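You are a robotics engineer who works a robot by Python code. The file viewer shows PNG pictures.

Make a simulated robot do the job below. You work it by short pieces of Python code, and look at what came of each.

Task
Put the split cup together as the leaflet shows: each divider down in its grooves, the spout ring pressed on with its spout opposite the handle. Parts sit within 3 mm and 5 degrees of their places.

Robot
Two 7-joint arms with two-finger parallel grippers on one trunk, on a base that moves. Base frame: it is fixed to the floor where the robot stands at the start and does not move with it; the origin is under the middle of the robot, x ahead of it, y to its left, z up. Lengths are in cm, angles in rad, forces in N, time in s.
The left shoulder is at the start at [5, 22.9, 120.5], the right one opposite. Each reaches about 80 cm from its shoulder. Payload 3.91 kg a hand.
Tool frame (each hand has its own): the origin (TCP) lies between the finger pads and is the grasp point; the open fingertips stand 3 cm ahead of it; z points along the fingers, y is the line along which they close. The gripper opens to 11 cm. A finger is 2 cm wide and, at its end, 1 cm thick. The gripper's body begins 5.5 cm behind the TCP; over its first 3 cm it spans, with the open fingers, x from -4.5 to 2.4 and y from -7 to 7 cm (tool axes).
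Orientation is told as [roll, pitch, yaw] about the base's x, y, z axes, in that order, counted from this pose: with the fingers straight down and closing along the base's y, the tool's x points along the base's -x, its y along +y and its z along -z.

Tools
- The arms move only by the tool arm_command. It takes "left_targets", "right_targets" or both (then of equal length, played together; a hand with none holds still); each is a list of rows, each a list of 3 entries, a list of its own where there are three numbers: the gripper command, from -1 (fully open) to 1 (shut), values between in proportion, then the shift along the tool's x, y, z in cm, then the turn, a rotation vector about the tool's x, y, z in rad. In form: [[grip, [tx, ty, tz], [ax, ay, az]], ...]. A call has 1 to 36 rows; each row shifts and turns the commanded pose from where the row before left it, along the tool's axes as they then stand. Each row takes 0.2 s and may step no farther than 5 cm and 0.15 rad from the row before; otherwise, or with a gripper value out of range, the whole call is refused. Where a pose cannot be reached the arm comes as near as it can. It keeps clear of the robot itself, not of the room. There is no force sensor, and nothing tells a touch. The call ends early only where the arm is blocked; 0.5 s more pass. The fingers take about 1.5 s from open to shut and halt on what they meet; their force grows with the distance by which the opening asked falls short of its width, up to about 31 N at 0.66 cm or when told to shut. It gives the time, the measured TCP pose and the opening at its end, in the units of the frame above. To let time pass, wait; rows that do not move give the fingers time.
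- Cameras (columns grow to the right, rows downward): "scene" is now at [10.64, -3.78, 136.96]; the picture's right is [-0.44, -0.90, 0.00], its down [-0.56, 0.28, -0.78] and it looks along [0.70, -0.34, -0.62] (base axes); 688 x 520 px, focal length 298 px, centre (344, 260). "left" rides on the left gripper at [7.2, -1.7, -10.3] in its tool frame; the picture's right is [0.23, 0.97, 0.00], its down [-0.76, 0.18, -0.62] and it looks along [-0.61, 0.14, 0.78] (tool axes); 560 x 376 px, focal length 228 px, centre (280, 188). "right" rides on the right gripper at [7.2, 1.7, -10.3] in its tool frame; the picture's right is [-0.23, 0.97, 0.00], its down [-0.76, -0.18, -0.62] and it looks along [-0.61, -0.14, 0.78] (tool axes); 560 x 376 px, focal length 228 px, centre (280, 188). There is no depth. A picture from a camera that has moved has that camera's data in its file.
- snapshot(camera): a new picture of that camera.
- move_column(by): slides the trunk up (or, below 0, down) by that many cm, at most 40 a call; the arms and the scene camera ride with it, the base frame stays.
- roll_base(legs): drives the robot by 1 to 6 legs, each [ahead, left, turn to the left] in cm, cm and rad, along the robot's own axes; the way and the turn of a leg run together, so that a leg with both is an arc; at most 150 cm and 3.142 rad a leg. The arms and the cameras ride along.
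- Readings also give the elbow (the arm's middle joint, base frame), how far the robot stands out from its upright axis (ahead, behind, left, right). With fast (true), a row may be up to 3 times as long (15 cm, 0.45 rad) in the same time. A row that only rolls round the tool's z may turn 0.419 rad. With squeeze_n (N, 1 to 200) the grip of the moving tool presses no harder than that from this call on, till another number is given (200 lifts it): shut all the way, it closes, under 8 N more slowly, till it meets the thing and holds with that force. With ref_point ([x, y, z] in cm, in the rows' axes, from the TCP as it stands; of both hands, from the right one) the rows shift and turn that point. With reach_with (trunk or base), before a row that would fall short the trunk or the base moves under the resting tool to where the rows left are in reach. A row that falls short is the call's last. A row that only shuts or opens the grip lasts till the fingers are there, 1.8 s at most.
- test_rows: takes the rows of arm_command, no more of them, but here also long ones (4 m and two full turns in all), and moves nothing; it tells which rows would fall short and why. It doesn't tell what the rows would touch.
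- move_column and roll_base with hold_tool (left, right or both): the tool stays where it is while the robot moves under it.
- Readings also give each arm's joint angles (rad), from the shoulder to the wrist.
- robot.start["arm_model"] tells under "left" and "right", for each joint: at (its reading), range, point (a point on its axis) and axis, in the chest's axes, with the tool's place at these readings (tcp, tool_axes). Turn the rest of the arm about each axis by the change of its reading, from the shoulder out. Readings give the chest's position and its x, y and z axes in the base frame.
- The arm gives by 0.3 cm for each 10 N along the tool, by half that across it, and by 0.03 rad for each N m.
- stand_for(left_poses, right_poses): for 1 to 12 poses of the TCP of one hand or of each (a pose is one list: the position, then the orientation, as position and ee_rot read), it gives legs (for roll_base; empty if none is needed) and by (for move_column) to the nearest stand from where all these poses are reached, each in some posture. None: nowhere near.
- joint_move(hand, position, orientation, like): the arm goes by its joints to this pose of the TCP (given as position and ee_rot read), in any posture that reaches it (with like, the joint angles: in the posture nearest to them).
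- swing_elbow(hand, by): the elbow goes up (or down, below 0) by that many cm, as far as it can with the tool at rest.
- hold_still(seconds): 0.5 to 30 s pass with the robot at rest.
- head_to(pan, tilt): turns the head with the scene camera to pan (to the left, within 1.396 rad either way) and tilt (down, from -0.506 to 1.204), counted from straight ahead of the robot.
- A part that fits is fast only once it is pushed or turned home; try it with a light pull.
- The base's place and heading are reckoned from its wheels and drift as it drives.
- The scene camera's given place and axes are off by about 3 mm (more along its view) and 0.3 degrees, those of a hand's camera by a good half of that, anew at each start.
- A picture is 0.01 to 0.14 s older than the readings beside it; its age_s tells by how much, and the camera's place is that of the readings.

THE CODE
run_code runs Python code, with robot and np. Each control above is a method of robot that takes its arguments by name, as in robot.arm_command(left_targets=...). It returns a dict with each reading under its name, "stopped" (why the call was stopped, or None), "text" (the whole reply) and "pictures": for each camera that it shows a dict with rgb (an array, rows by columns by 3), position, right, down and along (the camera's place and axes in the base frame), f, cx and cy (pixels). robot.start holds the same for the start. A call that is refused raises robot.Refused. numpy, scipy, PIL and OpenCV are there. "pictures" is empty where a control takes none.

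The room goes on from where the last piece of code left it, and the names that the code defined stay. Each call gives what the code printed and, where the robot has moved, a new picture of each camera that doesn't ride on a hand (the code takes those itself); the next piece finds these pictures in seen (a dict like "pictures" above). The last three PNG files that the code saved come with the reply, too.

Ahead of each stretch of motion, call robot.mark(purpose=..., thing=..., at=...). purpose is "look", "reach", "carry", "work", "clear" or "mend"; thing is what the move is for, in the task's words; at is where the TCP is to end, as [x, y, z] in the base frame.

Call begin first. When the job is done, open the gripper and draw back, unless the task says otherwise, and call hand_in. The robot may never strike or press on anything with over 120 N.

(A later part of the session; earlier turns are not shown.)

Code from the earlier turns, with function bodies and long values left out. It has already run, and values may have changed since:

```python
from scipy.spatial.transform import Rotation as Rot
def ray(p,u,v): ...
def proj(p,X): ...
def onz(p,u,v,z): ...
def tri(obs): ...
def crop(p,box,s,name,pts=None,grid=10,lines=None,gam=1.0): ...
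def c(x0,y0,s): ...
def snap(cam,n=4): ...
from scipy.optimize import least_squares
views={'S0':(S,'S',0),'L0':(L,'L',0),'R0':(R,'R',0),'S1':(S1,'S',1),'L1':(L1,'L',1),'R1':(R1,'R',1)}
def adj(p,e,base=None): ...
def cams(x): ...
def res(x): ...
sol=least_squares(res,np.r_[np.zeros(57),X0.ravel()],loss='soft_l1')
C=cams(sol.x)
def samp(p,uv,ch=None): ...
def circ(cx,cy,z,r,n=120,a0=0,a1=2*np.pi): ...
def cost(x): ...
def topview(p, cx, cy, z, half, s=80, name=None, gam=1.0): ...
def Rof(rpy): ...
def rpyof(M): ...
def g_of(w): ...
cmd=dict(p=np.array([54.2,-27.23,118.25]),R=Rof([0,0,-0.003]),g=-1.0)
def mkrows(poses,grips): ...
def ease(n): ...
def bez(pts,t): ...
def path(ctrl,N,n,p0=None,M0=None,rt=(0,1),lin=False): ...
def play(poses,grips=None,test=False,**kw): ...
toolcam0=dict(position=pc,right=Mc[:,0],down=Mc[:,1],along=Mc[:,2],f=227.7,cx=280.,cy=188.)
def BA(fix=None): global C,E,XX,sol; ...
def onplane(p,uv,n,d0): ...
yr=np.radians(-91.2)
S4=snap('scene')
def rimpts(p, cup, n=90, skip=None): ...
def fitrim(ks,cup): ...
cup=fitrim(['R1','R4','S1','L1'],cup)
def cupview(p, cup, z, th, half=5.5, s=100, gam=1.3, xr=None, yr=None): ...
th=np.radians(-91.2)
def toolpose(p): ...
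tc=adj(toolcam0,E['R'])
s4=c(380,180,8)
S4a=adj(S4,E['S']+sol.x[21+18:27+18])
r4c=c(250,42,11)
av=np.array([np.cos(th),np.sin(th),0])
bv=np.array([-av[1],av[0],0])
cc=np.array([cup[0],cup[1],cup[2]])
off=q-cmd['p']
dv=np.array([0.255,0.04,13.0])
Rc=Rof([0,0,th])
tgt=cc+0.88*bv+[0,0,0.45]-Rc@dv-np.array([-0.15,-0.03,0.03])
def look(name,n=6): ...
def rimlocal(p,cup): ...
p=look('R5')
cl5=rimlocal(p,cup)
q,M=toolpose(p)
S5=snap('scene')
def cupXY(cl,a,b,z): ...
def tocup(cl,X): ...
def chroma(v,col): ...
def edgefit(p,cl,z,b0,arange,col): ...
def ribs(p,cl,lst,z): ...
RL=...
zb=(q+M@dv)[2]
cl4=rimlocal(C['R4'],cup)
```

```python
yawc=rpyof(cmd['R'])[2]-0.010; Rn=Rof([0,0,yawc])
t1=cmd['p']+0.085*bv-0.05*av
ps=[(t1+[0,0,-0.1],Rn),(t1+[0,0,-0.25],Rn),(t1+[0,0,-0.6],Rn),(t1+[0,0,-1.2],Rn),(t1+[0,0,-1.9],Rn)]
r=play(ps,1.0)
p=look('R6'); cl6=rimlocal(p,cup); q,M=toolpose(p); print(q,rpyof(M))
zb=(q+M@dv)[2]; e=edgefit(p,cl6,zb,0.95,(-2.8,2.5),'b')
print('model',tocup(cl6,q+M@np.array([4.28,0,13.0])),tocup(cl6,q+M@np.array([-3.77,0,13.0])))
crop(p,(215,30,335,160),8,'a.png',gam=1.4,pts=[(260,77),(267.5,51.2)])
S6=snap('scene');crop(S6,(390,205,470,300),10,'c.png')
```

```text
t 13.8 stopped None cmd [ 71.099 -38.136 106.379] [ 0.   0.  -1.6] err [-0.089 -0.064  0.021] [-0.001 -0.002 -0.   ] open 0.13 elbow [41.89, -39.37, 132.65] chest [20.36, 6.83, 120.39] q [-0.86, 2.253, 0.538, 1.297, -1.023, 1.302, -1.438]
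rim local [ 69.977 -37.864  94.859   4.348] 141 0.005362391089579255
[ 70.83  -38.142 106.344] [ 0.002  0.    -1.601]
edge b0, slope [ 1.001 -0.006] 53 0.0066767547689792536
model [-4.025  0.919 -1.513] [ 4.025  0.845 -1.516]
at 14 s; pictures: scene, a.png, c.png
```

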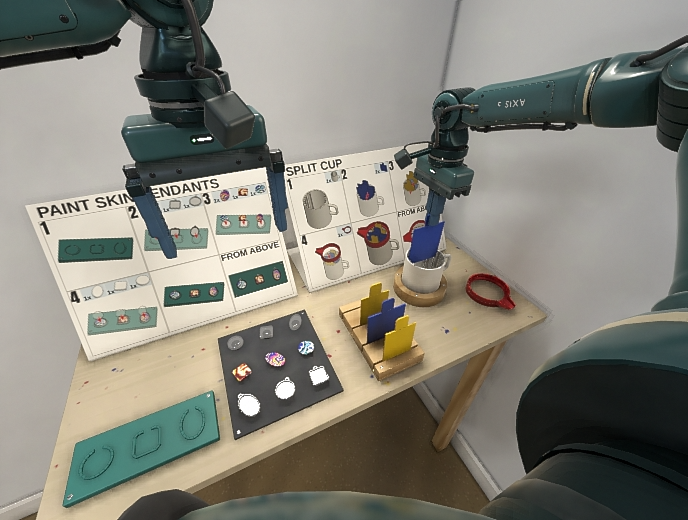

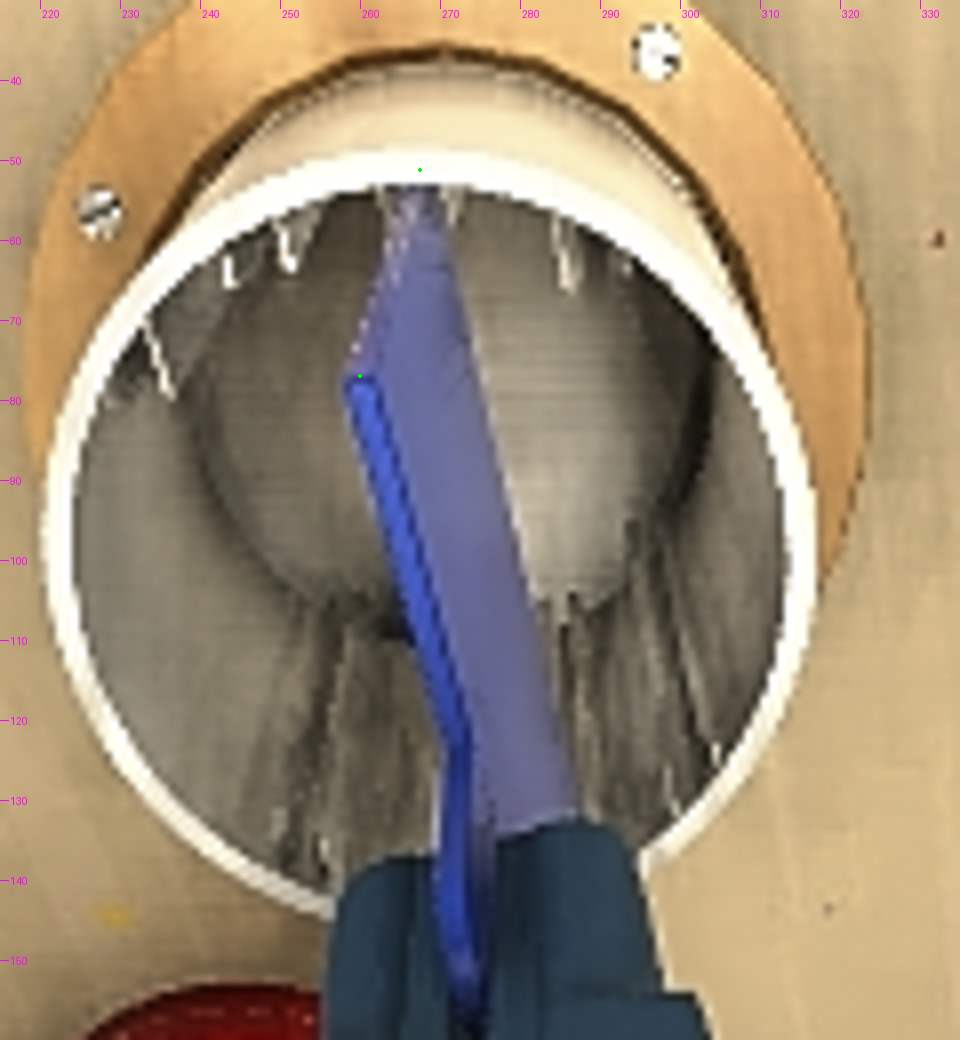

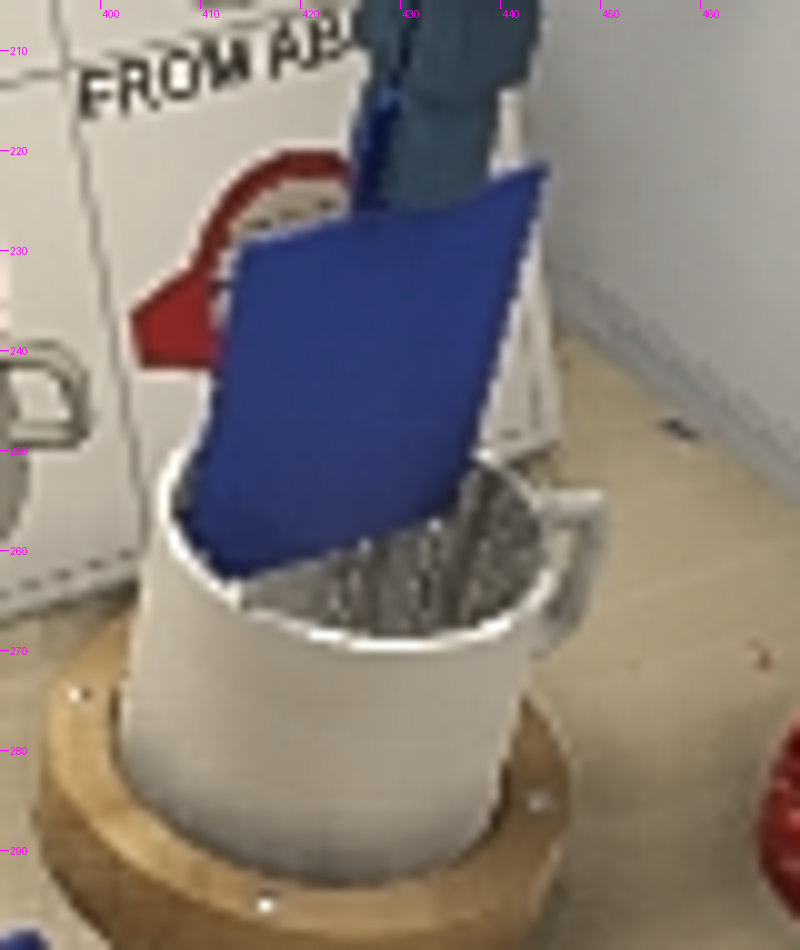

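```python
r6=c(215,30,8)
for z in (85.0,85.3,85.6,86.0):
    print(z,[tocup(cl6,onz(p,*uv,z))[:2] for uv in (r6(570,622),r6(552,595),r6(578,595),r6(632,520),r6(205,470),r6(712,370))])
yawc+=0.004; Rn=Rof([0,0,yawc])
t2=cmd['p'].copy(); t2[2]=98.4
r=play(path([t2],Rn,9),1.0)
p=look('R7'); cl7=rimlocal(p,cup); q,M=toolpose(p); print(q,rpyof(M))
crop(p,(180,40,360,220),6,'a.png',gam=1.2,pts=[(260,77)])
S7=snap('scene');crop(S7,(390,205,470,300),10,'c.png')
```

```text
85.0 [array([4.148, 1.007]), array([3.623, 0.808]), array([3.728, 1.241]), array([2.727, 2.385]), array([ 0.299, -4.282]), array([0.762, 4.077])]
85.3 [array([4.043, 1.023]), array([3.524, 0.825]), array([3.628, 1.254]), array([2.636, 2.387]), array([ 0.231, -4.216]), array([0.69 , 4.063])]
85.6 [array([3.939, 1.038]), array([3.424, 0.842]), array([3.527, 1.267]), array([2.545, 2.39 ]), array([ 0.163, -4.15 ]), array([0.617, 4.05 ])]
86.0 [array([3.799, 1.059]), array([3.291, 0.865]), array([3.393, 1.285]), array([2.423, 2.393]), array([ 0.072, -4.063]), array([0.521, 4.031])]
t 15.8 stopped None cmd [ 71.099 -38.136  98.4  ] [ 0.     0.    -1.596] err [-0.129  0.006  0.   ] [-0.001 -0.003 -0.001] open 0.13 elbow [43.43, -39.2, 129.57] chest [20.35, 6.83, 120.39] q [-1.021, 2.255, 0.518, 1.307, -1.037, 1.121, -1.433]
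rim local [ 70.033 -37.836  94.859   4.353] 104 0.004261812259693354
[ 70.887 -38.187  98.391] [ 0.001  0.001 -1.601]
at 16 s; pictures: scene, a.png, c.png
```

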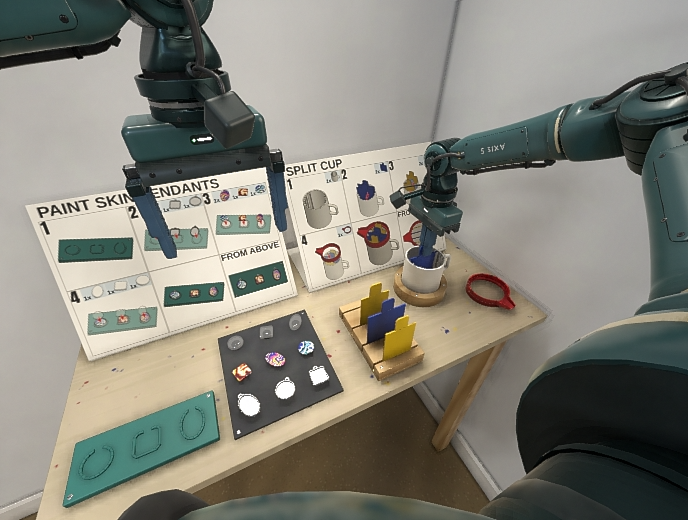

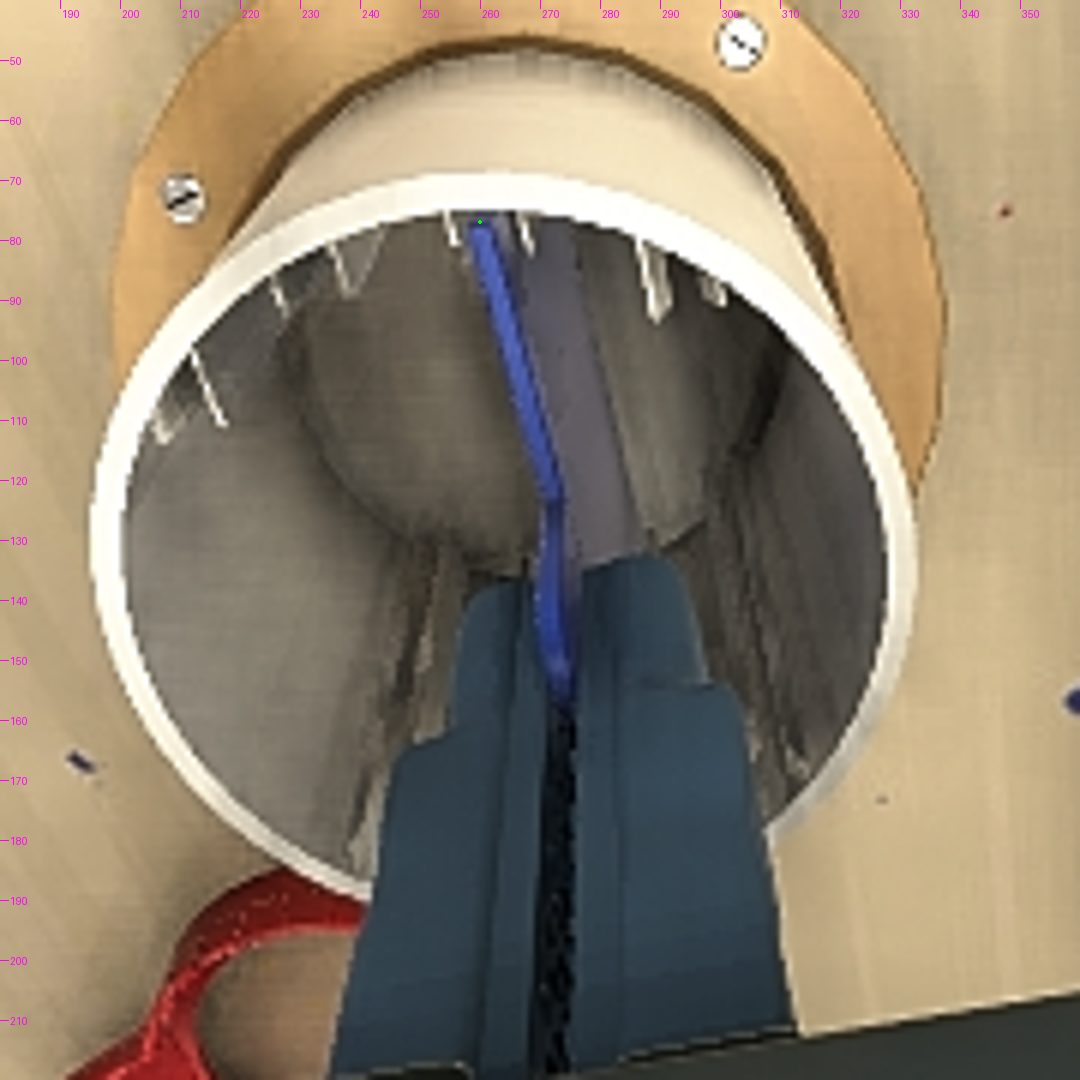

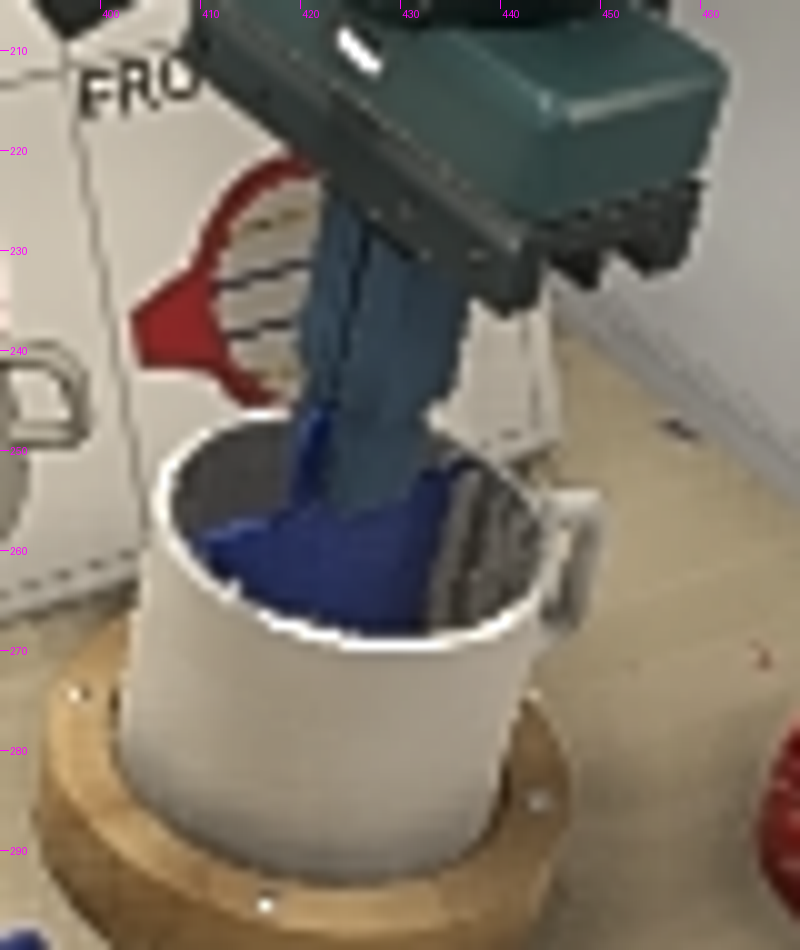

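```python
def rimh(p,r0=4.35):
    cl=rimlocal(p,cup); q,M=toolpose(p)
    h=p['position'][2]-cup[2]; dz=h*(r0/cl[3]-1)
    print('TCP above rim (from rim size)',round(q[2]+dz-cup[2],3),'from reading',round(q[2]-cup[2],3),'cmd',round(cmd['p'][2]-cup[2],3)); return cl
rimh(C['R7'])
r=play(path([cmd['p']+[0,0,-0.55]],None,2),1.0)
p=look('R8'); cl8=rimh(p)
crop(p,(230,60,310,170),10,'a.png',gam=1.0,pts=[(260,77)])
crop(C['R7'],(230,60,310,170),10,'b.png',gam=1.0,pts=[(260,77)])
```

```text
rim local [ 70.033 -37.836  94.859   4.353] 104 0.004261812259693354
TCP above rim (from rim size) 3.524 from reading 3.532 cmd 3.541
t 16.4 stopped None cmd [ 71.099 -38.136  97.85 ] [ 0.     0.    -1.596] err [-0.159 -0.004  0.43 ] [-0.002 -0.004 -0.004] open 0.13 elbow [43.32, -39.28, 129.41] chest [20.17, 6.97, 120.41] q [-1.026, 2.257, 0.518, 1.306, -1.037, 1.115, -1.431]
rim local [ 70.009 -37.817  94.859   4.378] 99 0.005341078719133918
TCP above rim (from rim size) 3.42 from reading 3.509 cmd 2.991
at 16 s; pictures: scene, a.png, b.png
```

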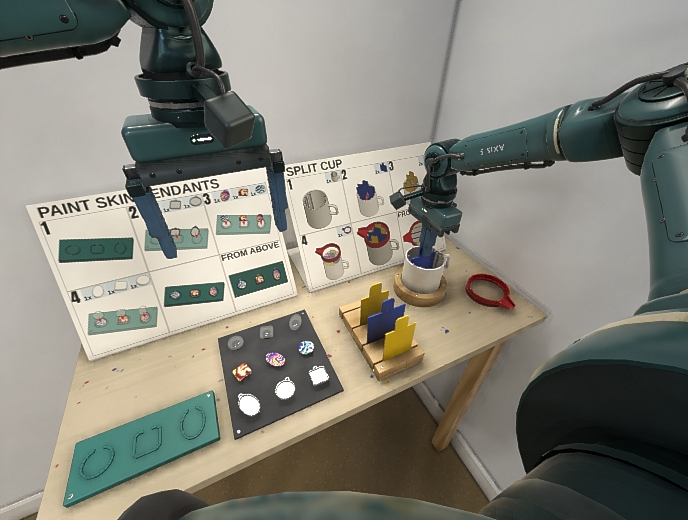

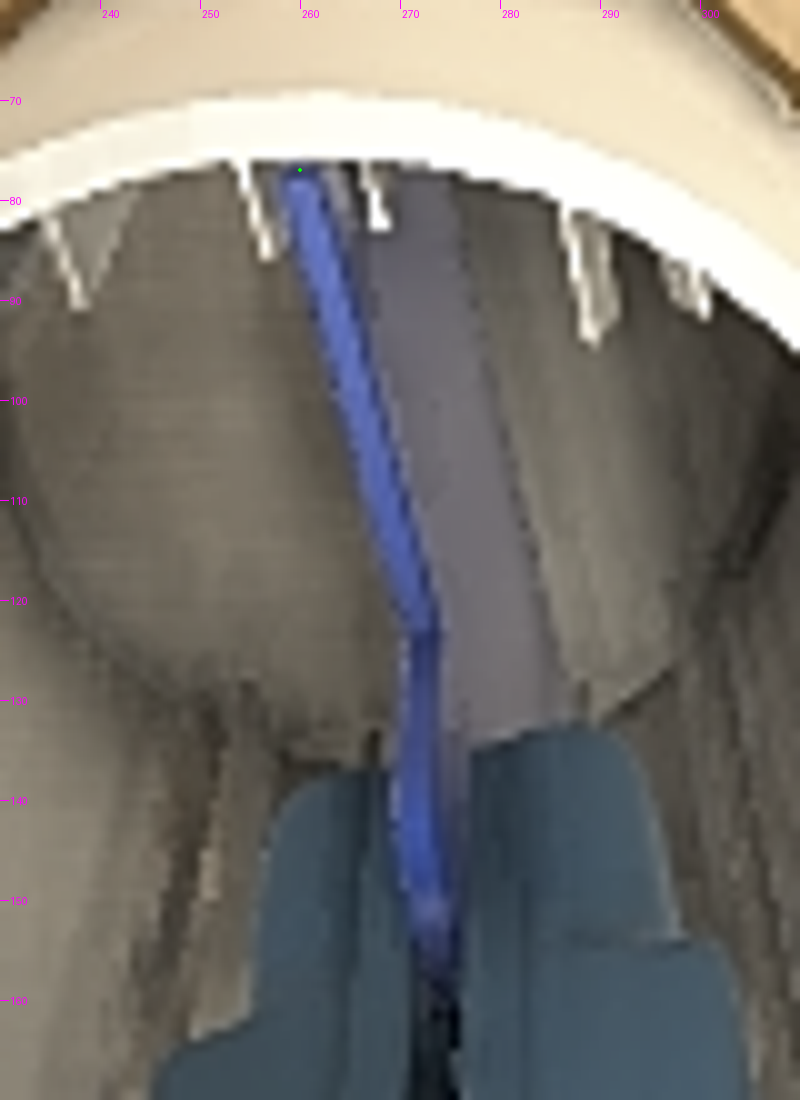

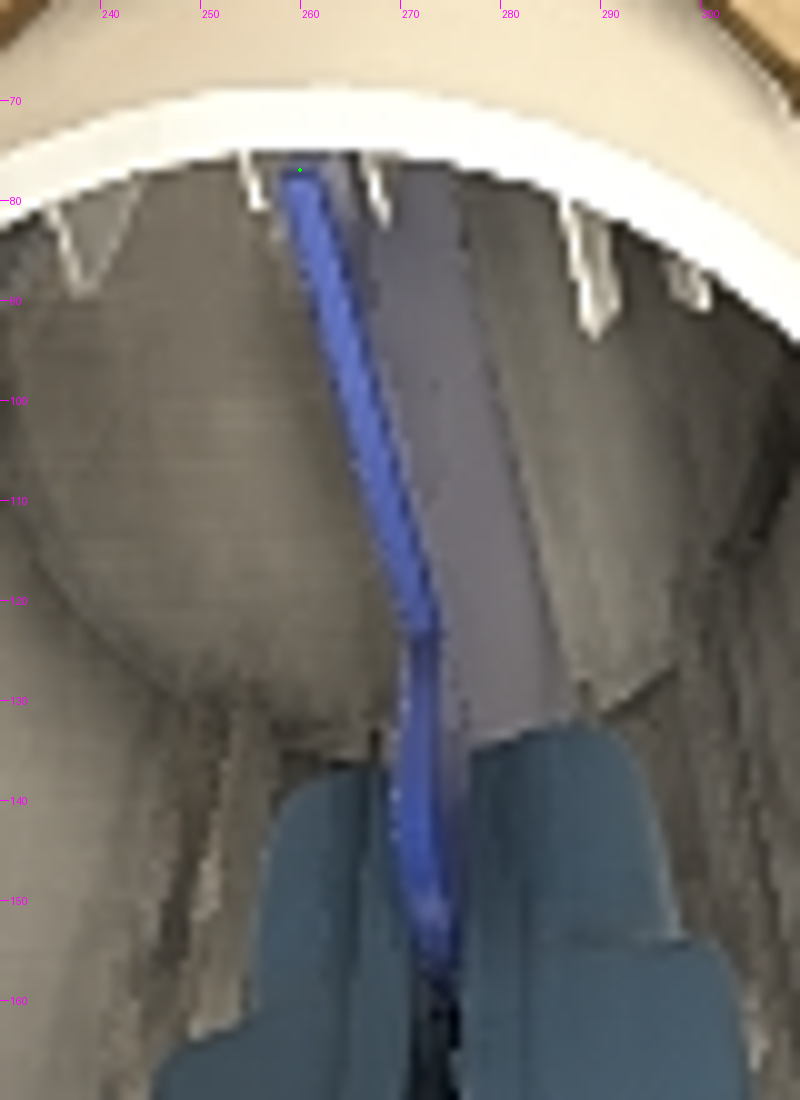

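```python
robot.mark(purpose="clear",thing="first blue divider",at=[71.1,-38.14,102.5])
b=cmd['p'].copy(); Rn=cmd['R']
ps=[(b+[0,0,0.4],Rn),(b+[0,0,0.4],Rn),(b+[0,0,1.2],Rn),(b+[0,0,2.8],Rn),(b+[0,0,4.7],Rn)]
r=play(ps,[1.0,g_of(1.2),g_of(1.2),g_of(1.2),g_of(1.4)])
p=look('R9',4); crop(p,(190,40,350,200),6,'a.png',gam=1.1)
robot.mark(purpose="reach",thing="second blue divider",at=[59.87,-21.5,98.6])
G=np.array([59.87,-21.5,98.6])
ps=path([cmd['p']+[-1,2,4],G+[0,0,10],G+[0,0,3.6]],Rof([0,0,yr]),9)
ps+=path([G],None,4,p0=ps[-1][0],M0=ps[-1][1])
ps+=[ps[-1]]
r=play(ps,list(np.linspace(g_of(1.8),g_of(2.6),3))+[g_of(2.6)]*7+[g_of(2.3),g_of(2.0),g_of(1.6),1.0])
p=look('R10',4); crop(p,(160,20,380,230),5,'b.png',pts=[(260,77)],grid=20)
```

```text
t 18.2 stopped None cmd [ 71.099 -38.136 102.55 ] [ 0.     0.    -1.596] err [0.041 0.076 0.02 ] [-0.002 -0.004 -0.004] open 1.39 elbow [42.3, -39.11, 131.39] chest [20.25, 6.91, 120.38] q [-0.922, 2.255, 0.511, 1.318, -1.026, 1.204, -1.431]
t 21.7 stopped None cmd [ 59.87 -21.5   98.6 ] [ 0.     0.    -1.592] err [0.   0.05 0.07] [-0.003  0.     0.001] open 0.17 elbow [41.55, -38.5, 134.4] chest [20.23, 6.92, 120.51] q [-0.785, 2.302, 0.459, 2.049, -1.285, 0.962, -0.719]
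at 22 s; pictures: scene, a.png, b.png
```

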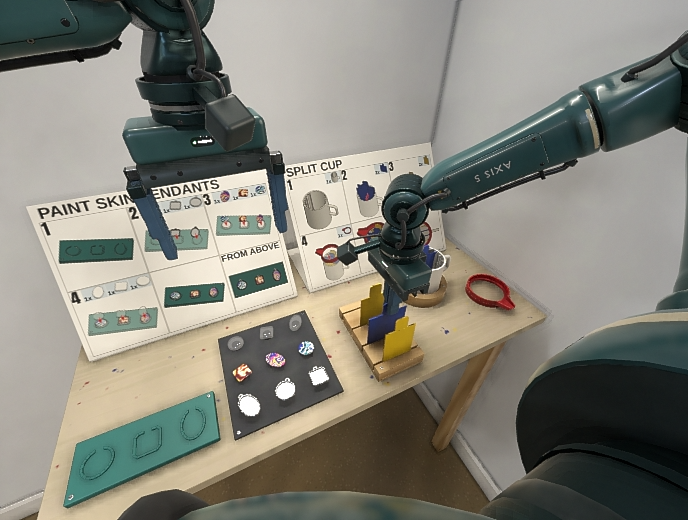

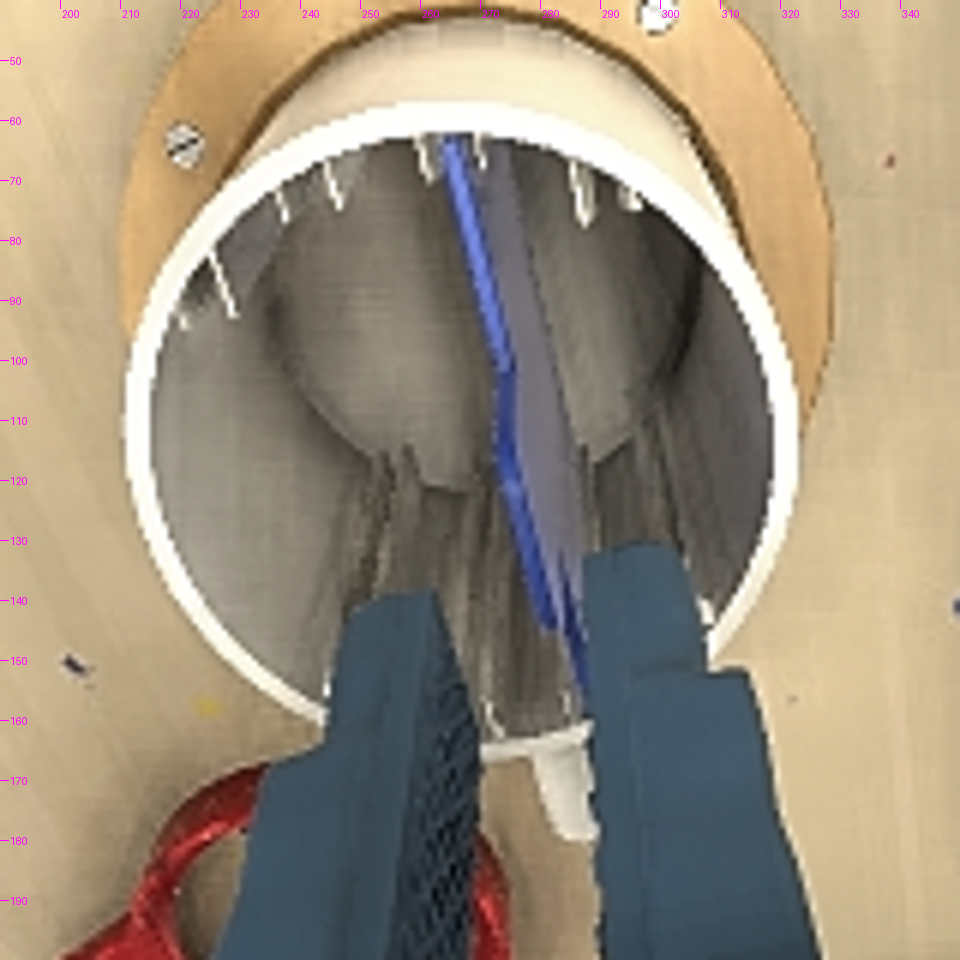

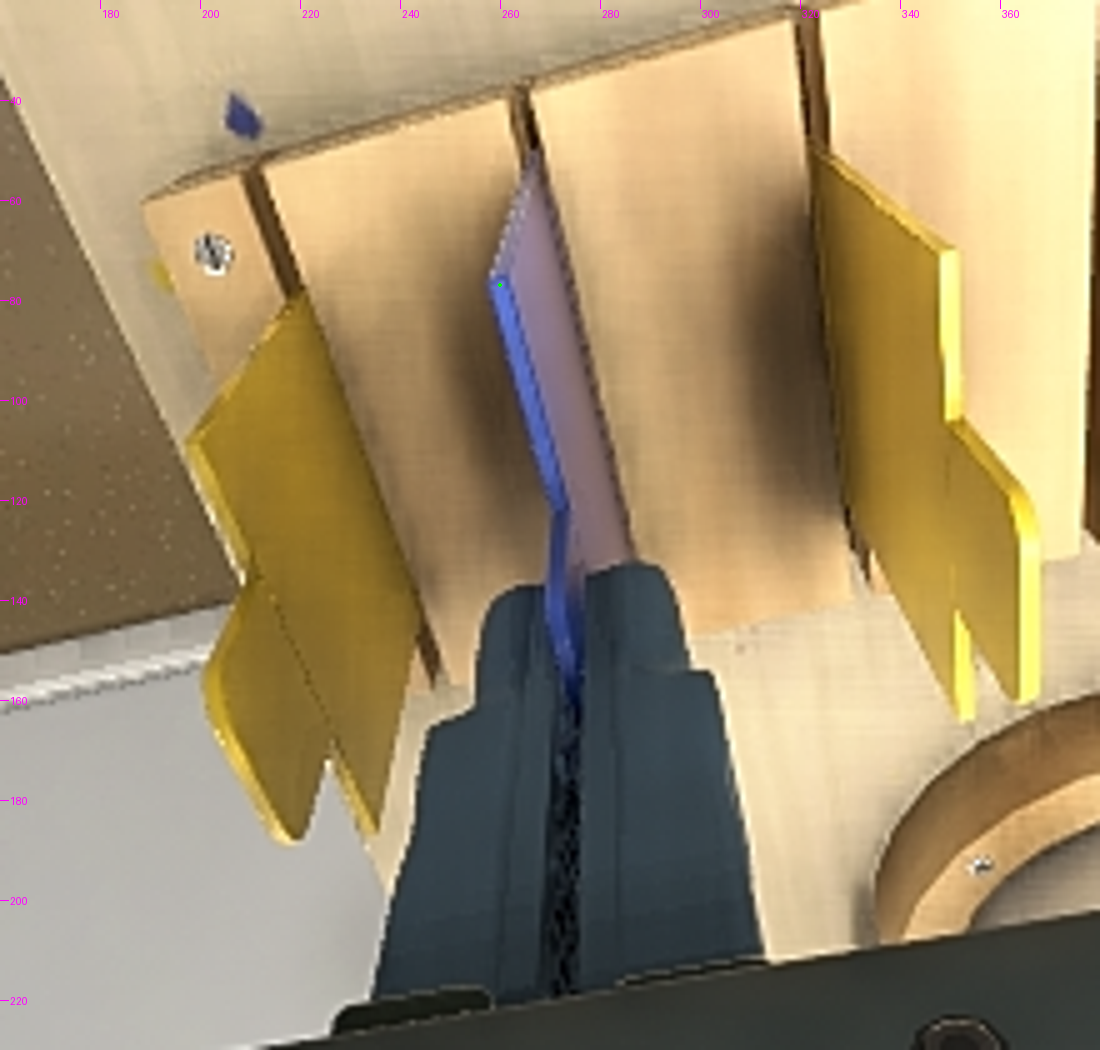

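```python
Rcup=Rof([0,0,yawc]); T1=np.array([71.099,-38.136,0])
def carry(H):
    G=cmd['p'].copy()
    p1=path([G+[0,0,4.5]],None,3,lin=True)
    p2=path([[G[0],G[1],115],[G[0]+0.2*(H[0]-G[0]),G[1]-5,114.5],[H[0],H[1],116],[H[0],H[1],110.6]],Rcup,11,p0=p1[-1][0],rt=(0.15,0.9),lin=True)
    p3=[(H+[0,0,0.9],Rcup),(H,Rcup)]
    return p1+p2+p3
H=T1-1.78*bv+0.10*av+[0,0,108.35]
ps=carry(H)
for q_,_ in ps: print(q_)
robot.mark(purpose="carry",thing="second blue divider",at=[float(H[0]),float(H[1]),98.3])
r=play(ps,1.0)
p=look('R11'); cl=rimh(p); q,M=toolpose(p)
cupview(p,cl,cup[2],th,yr=(-5,6),gam=1.5).save('a.png')
crop(p,(245,35,295,85),20,'b.png',gam=1.3,pts=[(260,77),(267.5,51.2)])
Sx=snap('scene');crop(Sx,(390,205,470,300),10,'c.png')
zb=(q+M@dv)[2]; e=edgefit(p,cl,zb,-0.8,(-2.8,3.4),'b'); ribs(p,cl,RL,cup[2]-0.1)
```

```text
[ 59.87 -21.5  100.1 ]
[ 59.87 -21.5  101.6 ]
[ 59.87 -21.5  103.1 ]
[ 59.974 -21.752 106.854]
[ 60.317 -22.511 109.616]
[ 60.926 -23.758 111.587]
[ 61.799 -25.442 112.933]
[ 62.906 -27.479 113.779]
[ 64.191 -29.749 114.213]
[ 65.568 -32.104 114.285]
[ 66.923 -34.359 114.005]
[ 68.118 -36.299 113.347]
[ 68.981 -37.673 112.247]
[ 69.317 -38.199 110.6  ]
[ 69.317 -38.199 109.25 ]
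[ 69.317 -38.199 108.35 ]
t 25.4 stopped None cmd [ 69.317 -38.199 108.35 ] [ 0.     0.    -1.596] err [-0.207  0.039  0.02 ] [-0.003  0.003 -0.003] open 0.09 elbow [39.47, -40.25, 133.61] chest [20.23, 6.92, 120.51] q [-0.757, 2.222, 0.494, 1.372, -1.035, 1.333, -1.415]
rim local [ 70.066 -37.851  94.859   4.367] 151 0.007329244479833186
TCP above rim (from rim size) 13.536 from reading 13.628 cmd 13.491
edge b0, slope [-0.774 -0.003] 62 0.008703270705243033
rib -3.8 1.23 1.243 79
rib -3.925 0.57 0.569 97
rib -3.825 -0.55 -0.575 54
rib -3.725 -1.22 -1.238 16
rib -3.075 -2.26 -2.284 57
rib -3.05 2.28 2.319 62
rib 3.625 1.24 1.246 33
rib 2.925 2.28 2.276 58
rib 3.05 -2.24 -2.078 27
rib 2.725 2.93 2.935 73
at 25 s; pictures: scene, a.png, b.png, c.png
```

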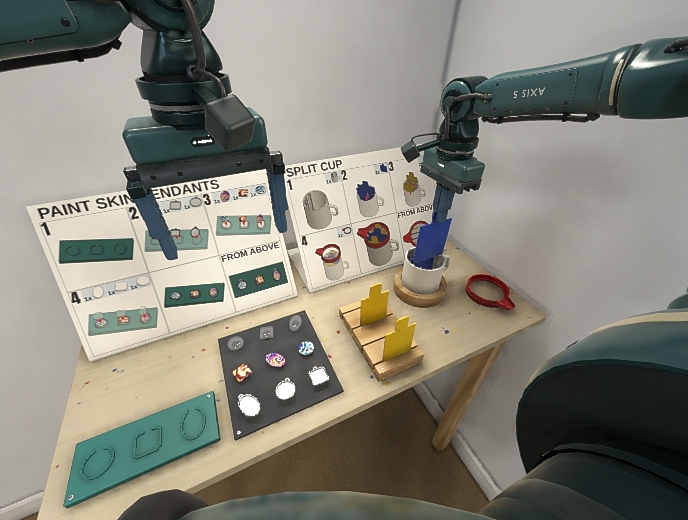

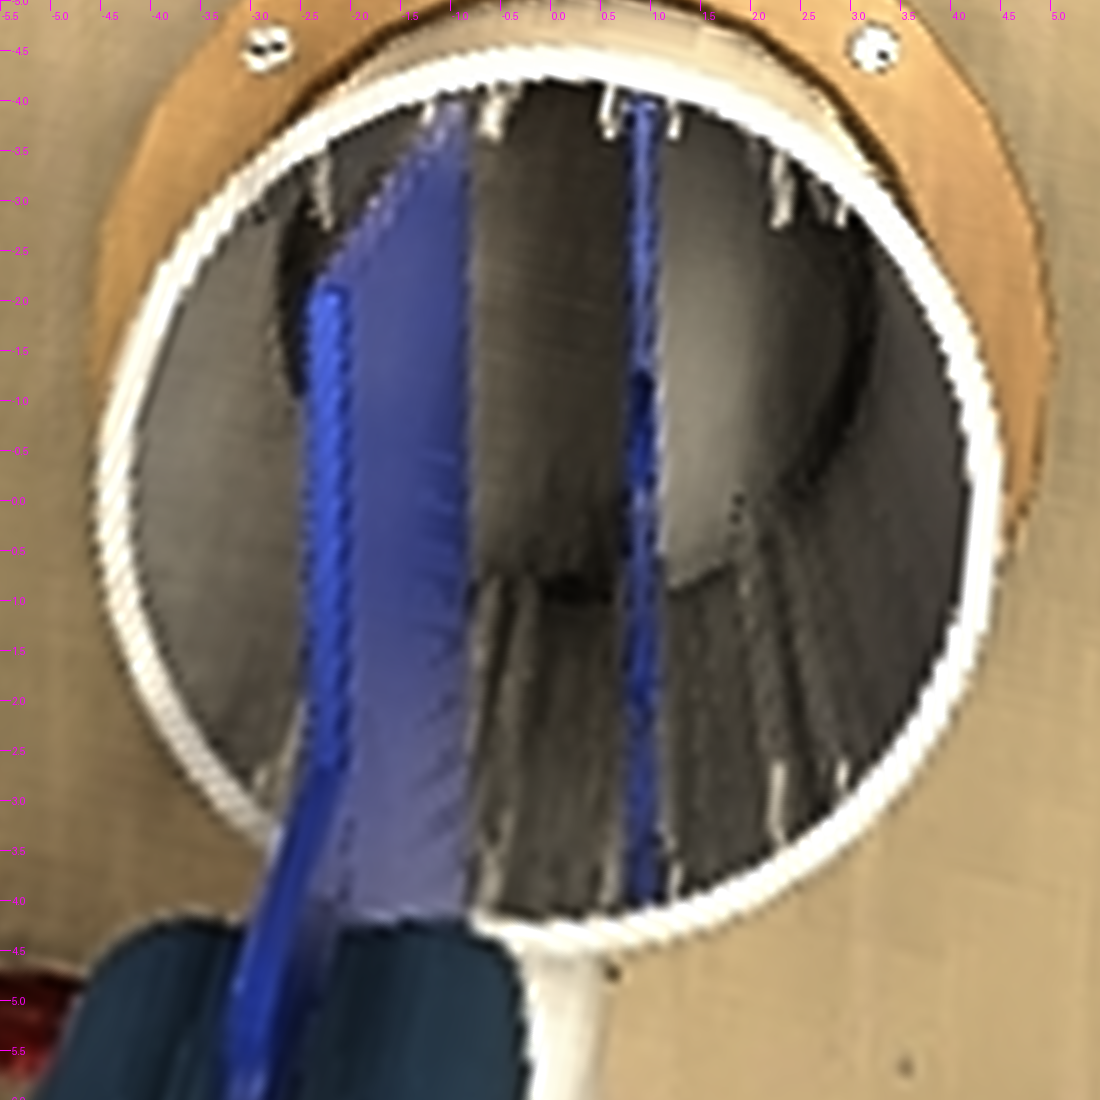

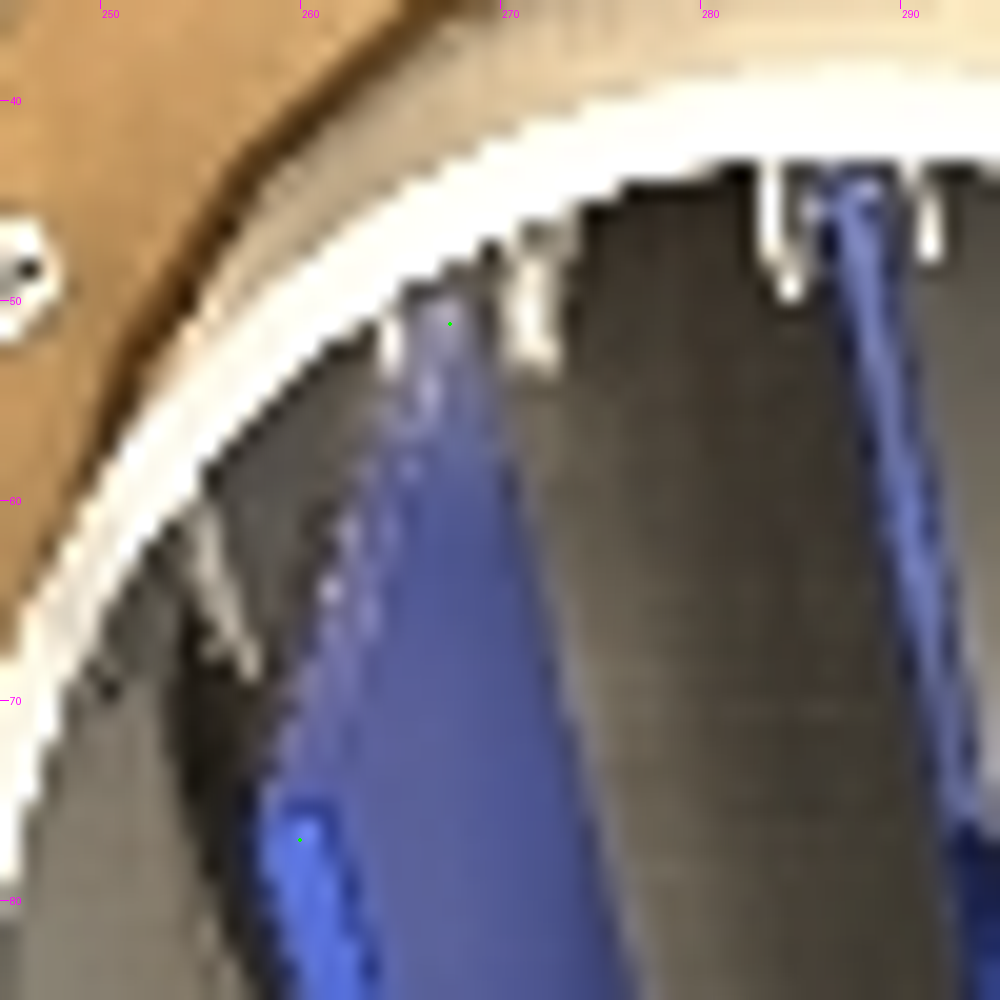

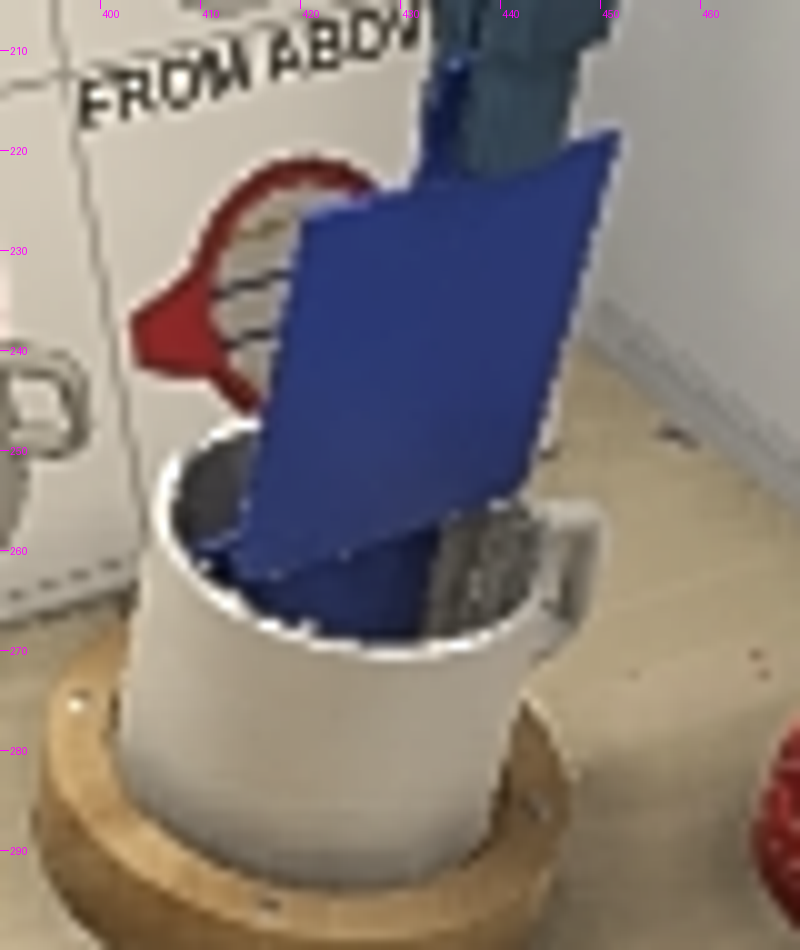

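```python
cn=tocup(cl,onz(p,267.2,49.9,zb)); print(cn, 'top corner in tool',onplane(tc,(259.8,75.1),[0,0,1],3.67),'bottom',onplane(tc,(267.2,49.9),[0,0,1],13.0))
da=-4.025-cn[0]; print(da)
assert abs(da)<0.1
t1=cmd['p']+da*av
ps=[(t1+[0,0,-0.2],Rcup),(t1+[0,0,-0.6],Rcup),(t1+[0,0,-1.2],Rcup),(t1+[0,0,-2.0],Rcup)]
r=play(ps,1.0)
p=look('R12',4); cl=rimh(p)
crop(p,(225,30,345,160),8,'a.png',gam=1.2,pts=[(259.8,75.1),(267.2,49.9)])
```

```text
[-4.063 -0.885  0.628] top corner in tool [ 4.4   -0.026  3.67 ] bottom [ 4.369 -0.006 13.   ]
0.03800551635837124
t 26.6 stopped None cmd [ 69.317 -38.237 106.35 ] [ 0.     0.    -1.596] err [-0.207 -0.053 -0.06 ] [-0.001  0.003 -0.005] open 0.09 elbow [40.23, -40.42, 132.61] chest [20.36, 6.99, 120.45] q [-0.799, 2.204, 0.508, 1.384, -1.059, 1.3, -1.407]
rim local [ 70.056 -37.871  94.859   4.333] 125 0.006693598333430195
TCP above rim (from rim size) 11.456 from reading 11.372 cmd 11.491
at 27 s; pictures: scene, a.png
```

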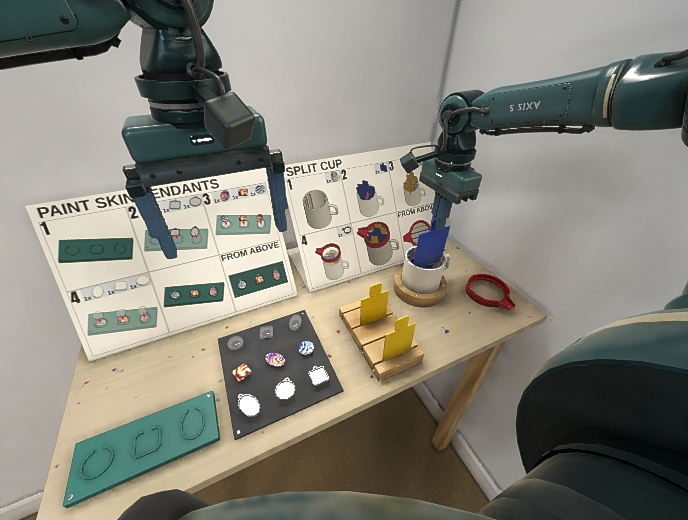

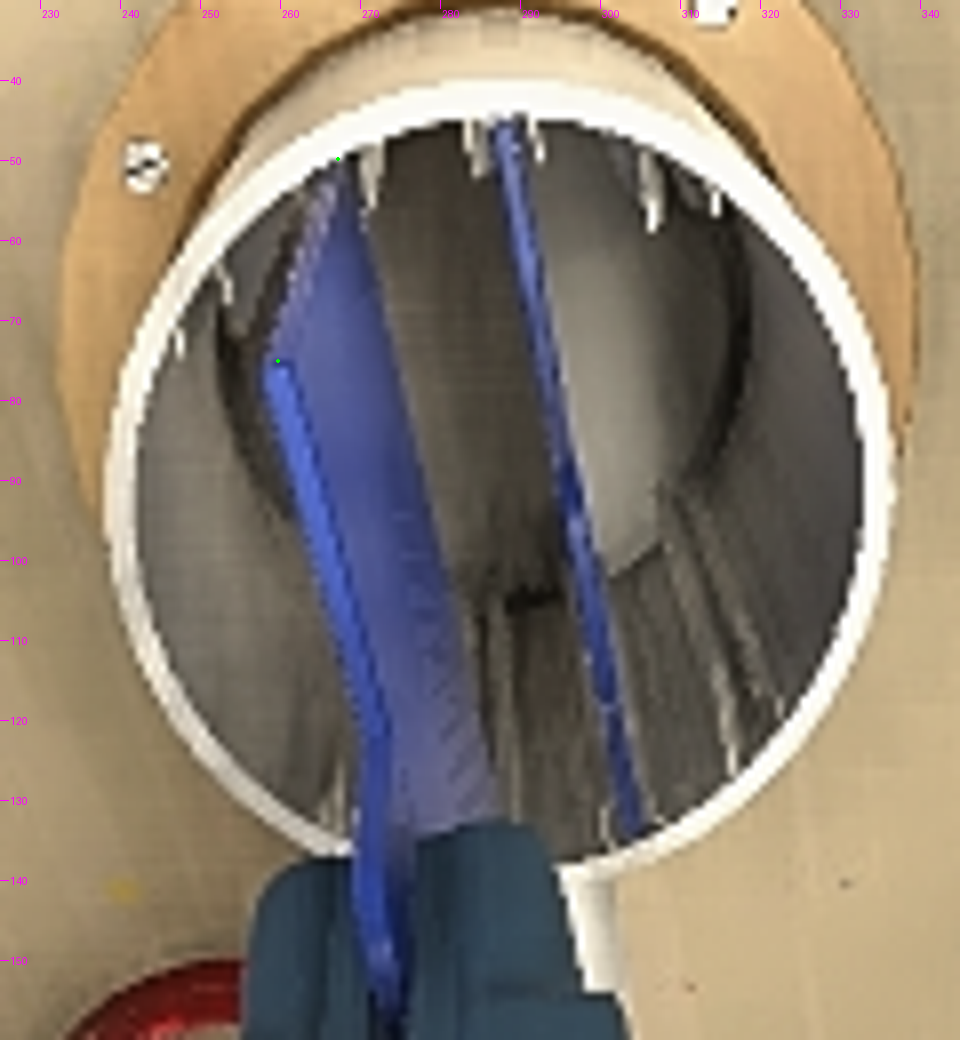

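```python
t2=cmd['p'].copy(); t2[2]=97.95
r=play(path([t2],None,9),1.0)
p=look('R13',4); cl=rimh(p)
crop(p,(205,40,385,220),6,'a.png',gam=1.1,pts=[(259.8,75.1)])
```

```text
t 28.6 stopped None cmd [ 69.317 -38.237  97.95 ] [ 0.     0.    -1.596] err [-0.027  0.107  0.4  ] [-0.004  0.002 -0.004] open 0.09 elbow [41.76, -40.6, 129.56] chest [20.29, 6.97, 120.31] q [-0.97, 2.21, 0.489, 1.391, -1.079, 1.108, -1.396]
rim local [ 69.949 -37.593  94.859   4.334] 97 0.004575983322665955
TCP above rim (from rim size) 3.468 from reading 3.417 cmd 3.091
at 29 s; pictures: scene, a.png
```

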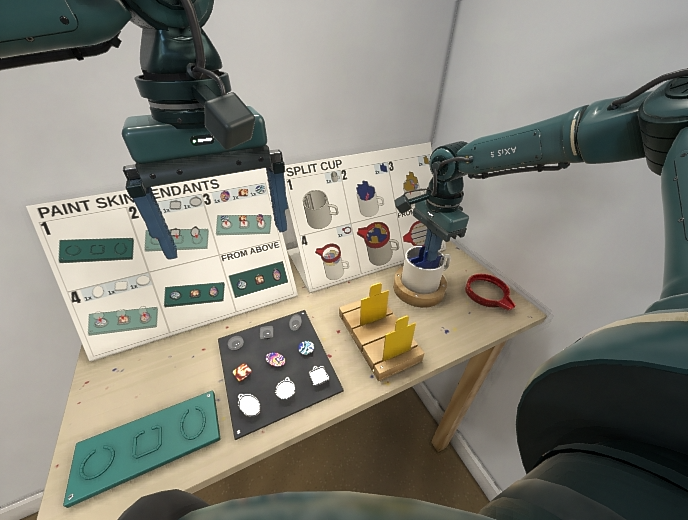

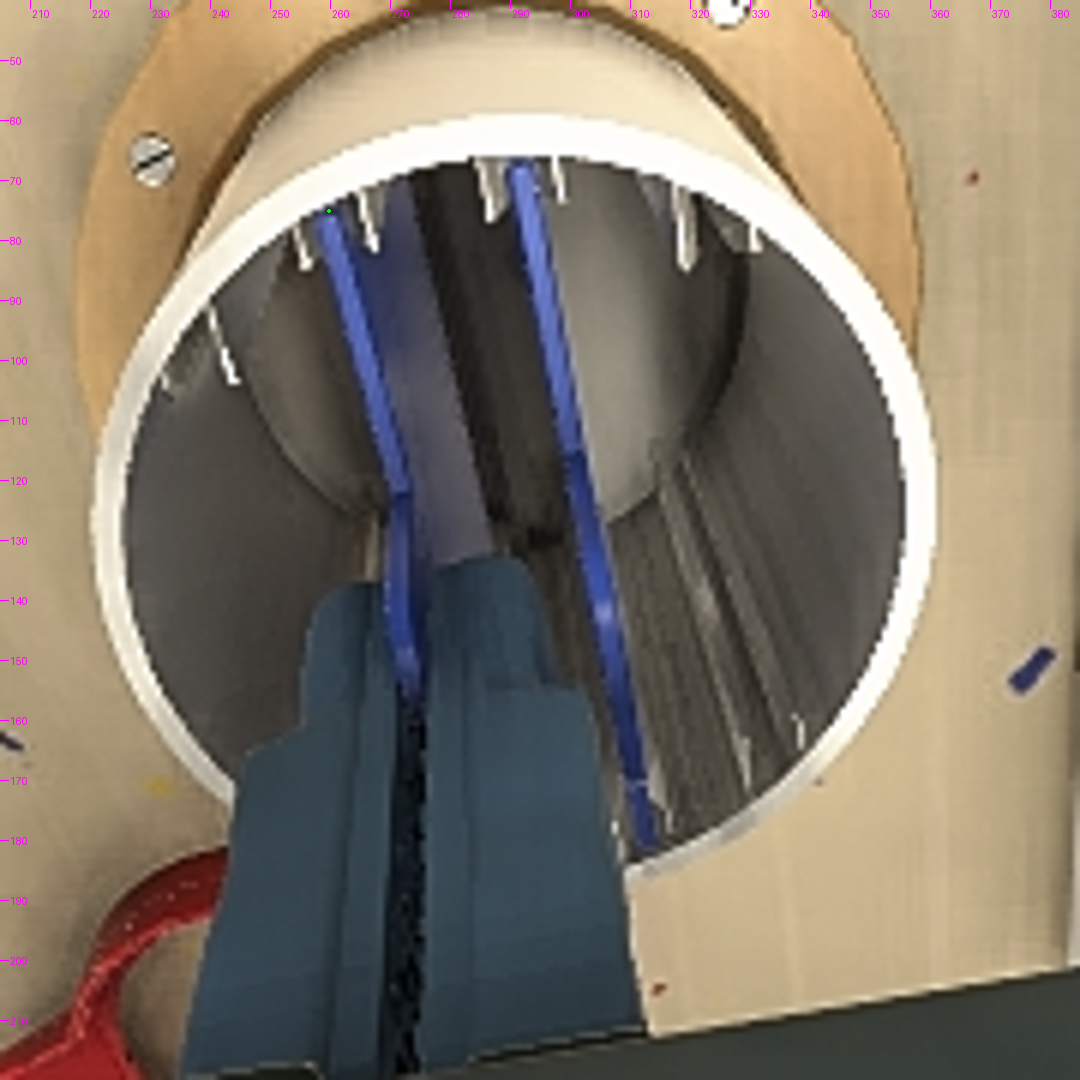

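```python
def release(name,w=0.8):
    b=cmd['p'].copy(); Rn=cmd['R']
    robot.mark(purpose="clear",thing=name,at=[float(b[0]),float(b[1]),102.5])
    z=[98.28,98.28,99.1,100.6,102.5]
    return play([(np.array([b[0],b[1],zz]),Rn) for zz in z],[1.0,g_of(w),g_of(w),g_of(w),g_of(w)])
def fetch(name,G):
    G=np.array(G); robot.mark(purpose="reach",thing=name,at=G.tolist())
    ps=path([cmd['p']+[-1,2,4],G+[0,0,10],G+[0,0,3.6]],Rof([0,0,yr]),9)
    ps+=path([G],None,4,p0=ps[-1][0],M0=ps[-1][1]); ps+=[ps[-1]]
    return play(ps,list(np.linspace(g_of(1.4),g_of(2.6),3))+[g_of(2.6)]*7+[g_of(2.3),g_of(2.0),g_of(1.6),1.0])
r=release("second blue divider")
p=look('R14',4); crop(p,(210,30,370,190),6,'a.png',gam=1.1)
r=fetch("first yellow divider",[64.37,-21.3,98.6])
p=look('R15',4); crop(p,(220,50,320,180),8,'b.png')
```

```text
t 30.3 stopped None cmd [ 69.317 -38.237 102.5  ] [ 0.     0.    -1.596] err [-0.237  0.037  0.07 ] [-0.002  0.002 -0.004] open 0.84 elbow [41.24, -40.51, 131.42] chest [20.3, 6.84, 120.4] q [-0.866, 2.206, 0.482, 1.398, -1.065, 1.204, -1.401]
t 33.8 stopped None cmd [ 64.37 -21.3   98.6 ] [ 0.     0.    -1.592] err [ 0.03 -0.04  0.01] [ 0.001 -0.002 -0.   ] open 0.14 elbow [44.09, -35.92, 134.13] chest [20.28, 6.87, 120.63] q [-0.874, 2.4, 0.506, 1.868, -1.173, 0.951, -0.829]
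at 34 s; pictures: scene, a.png, b.png
```

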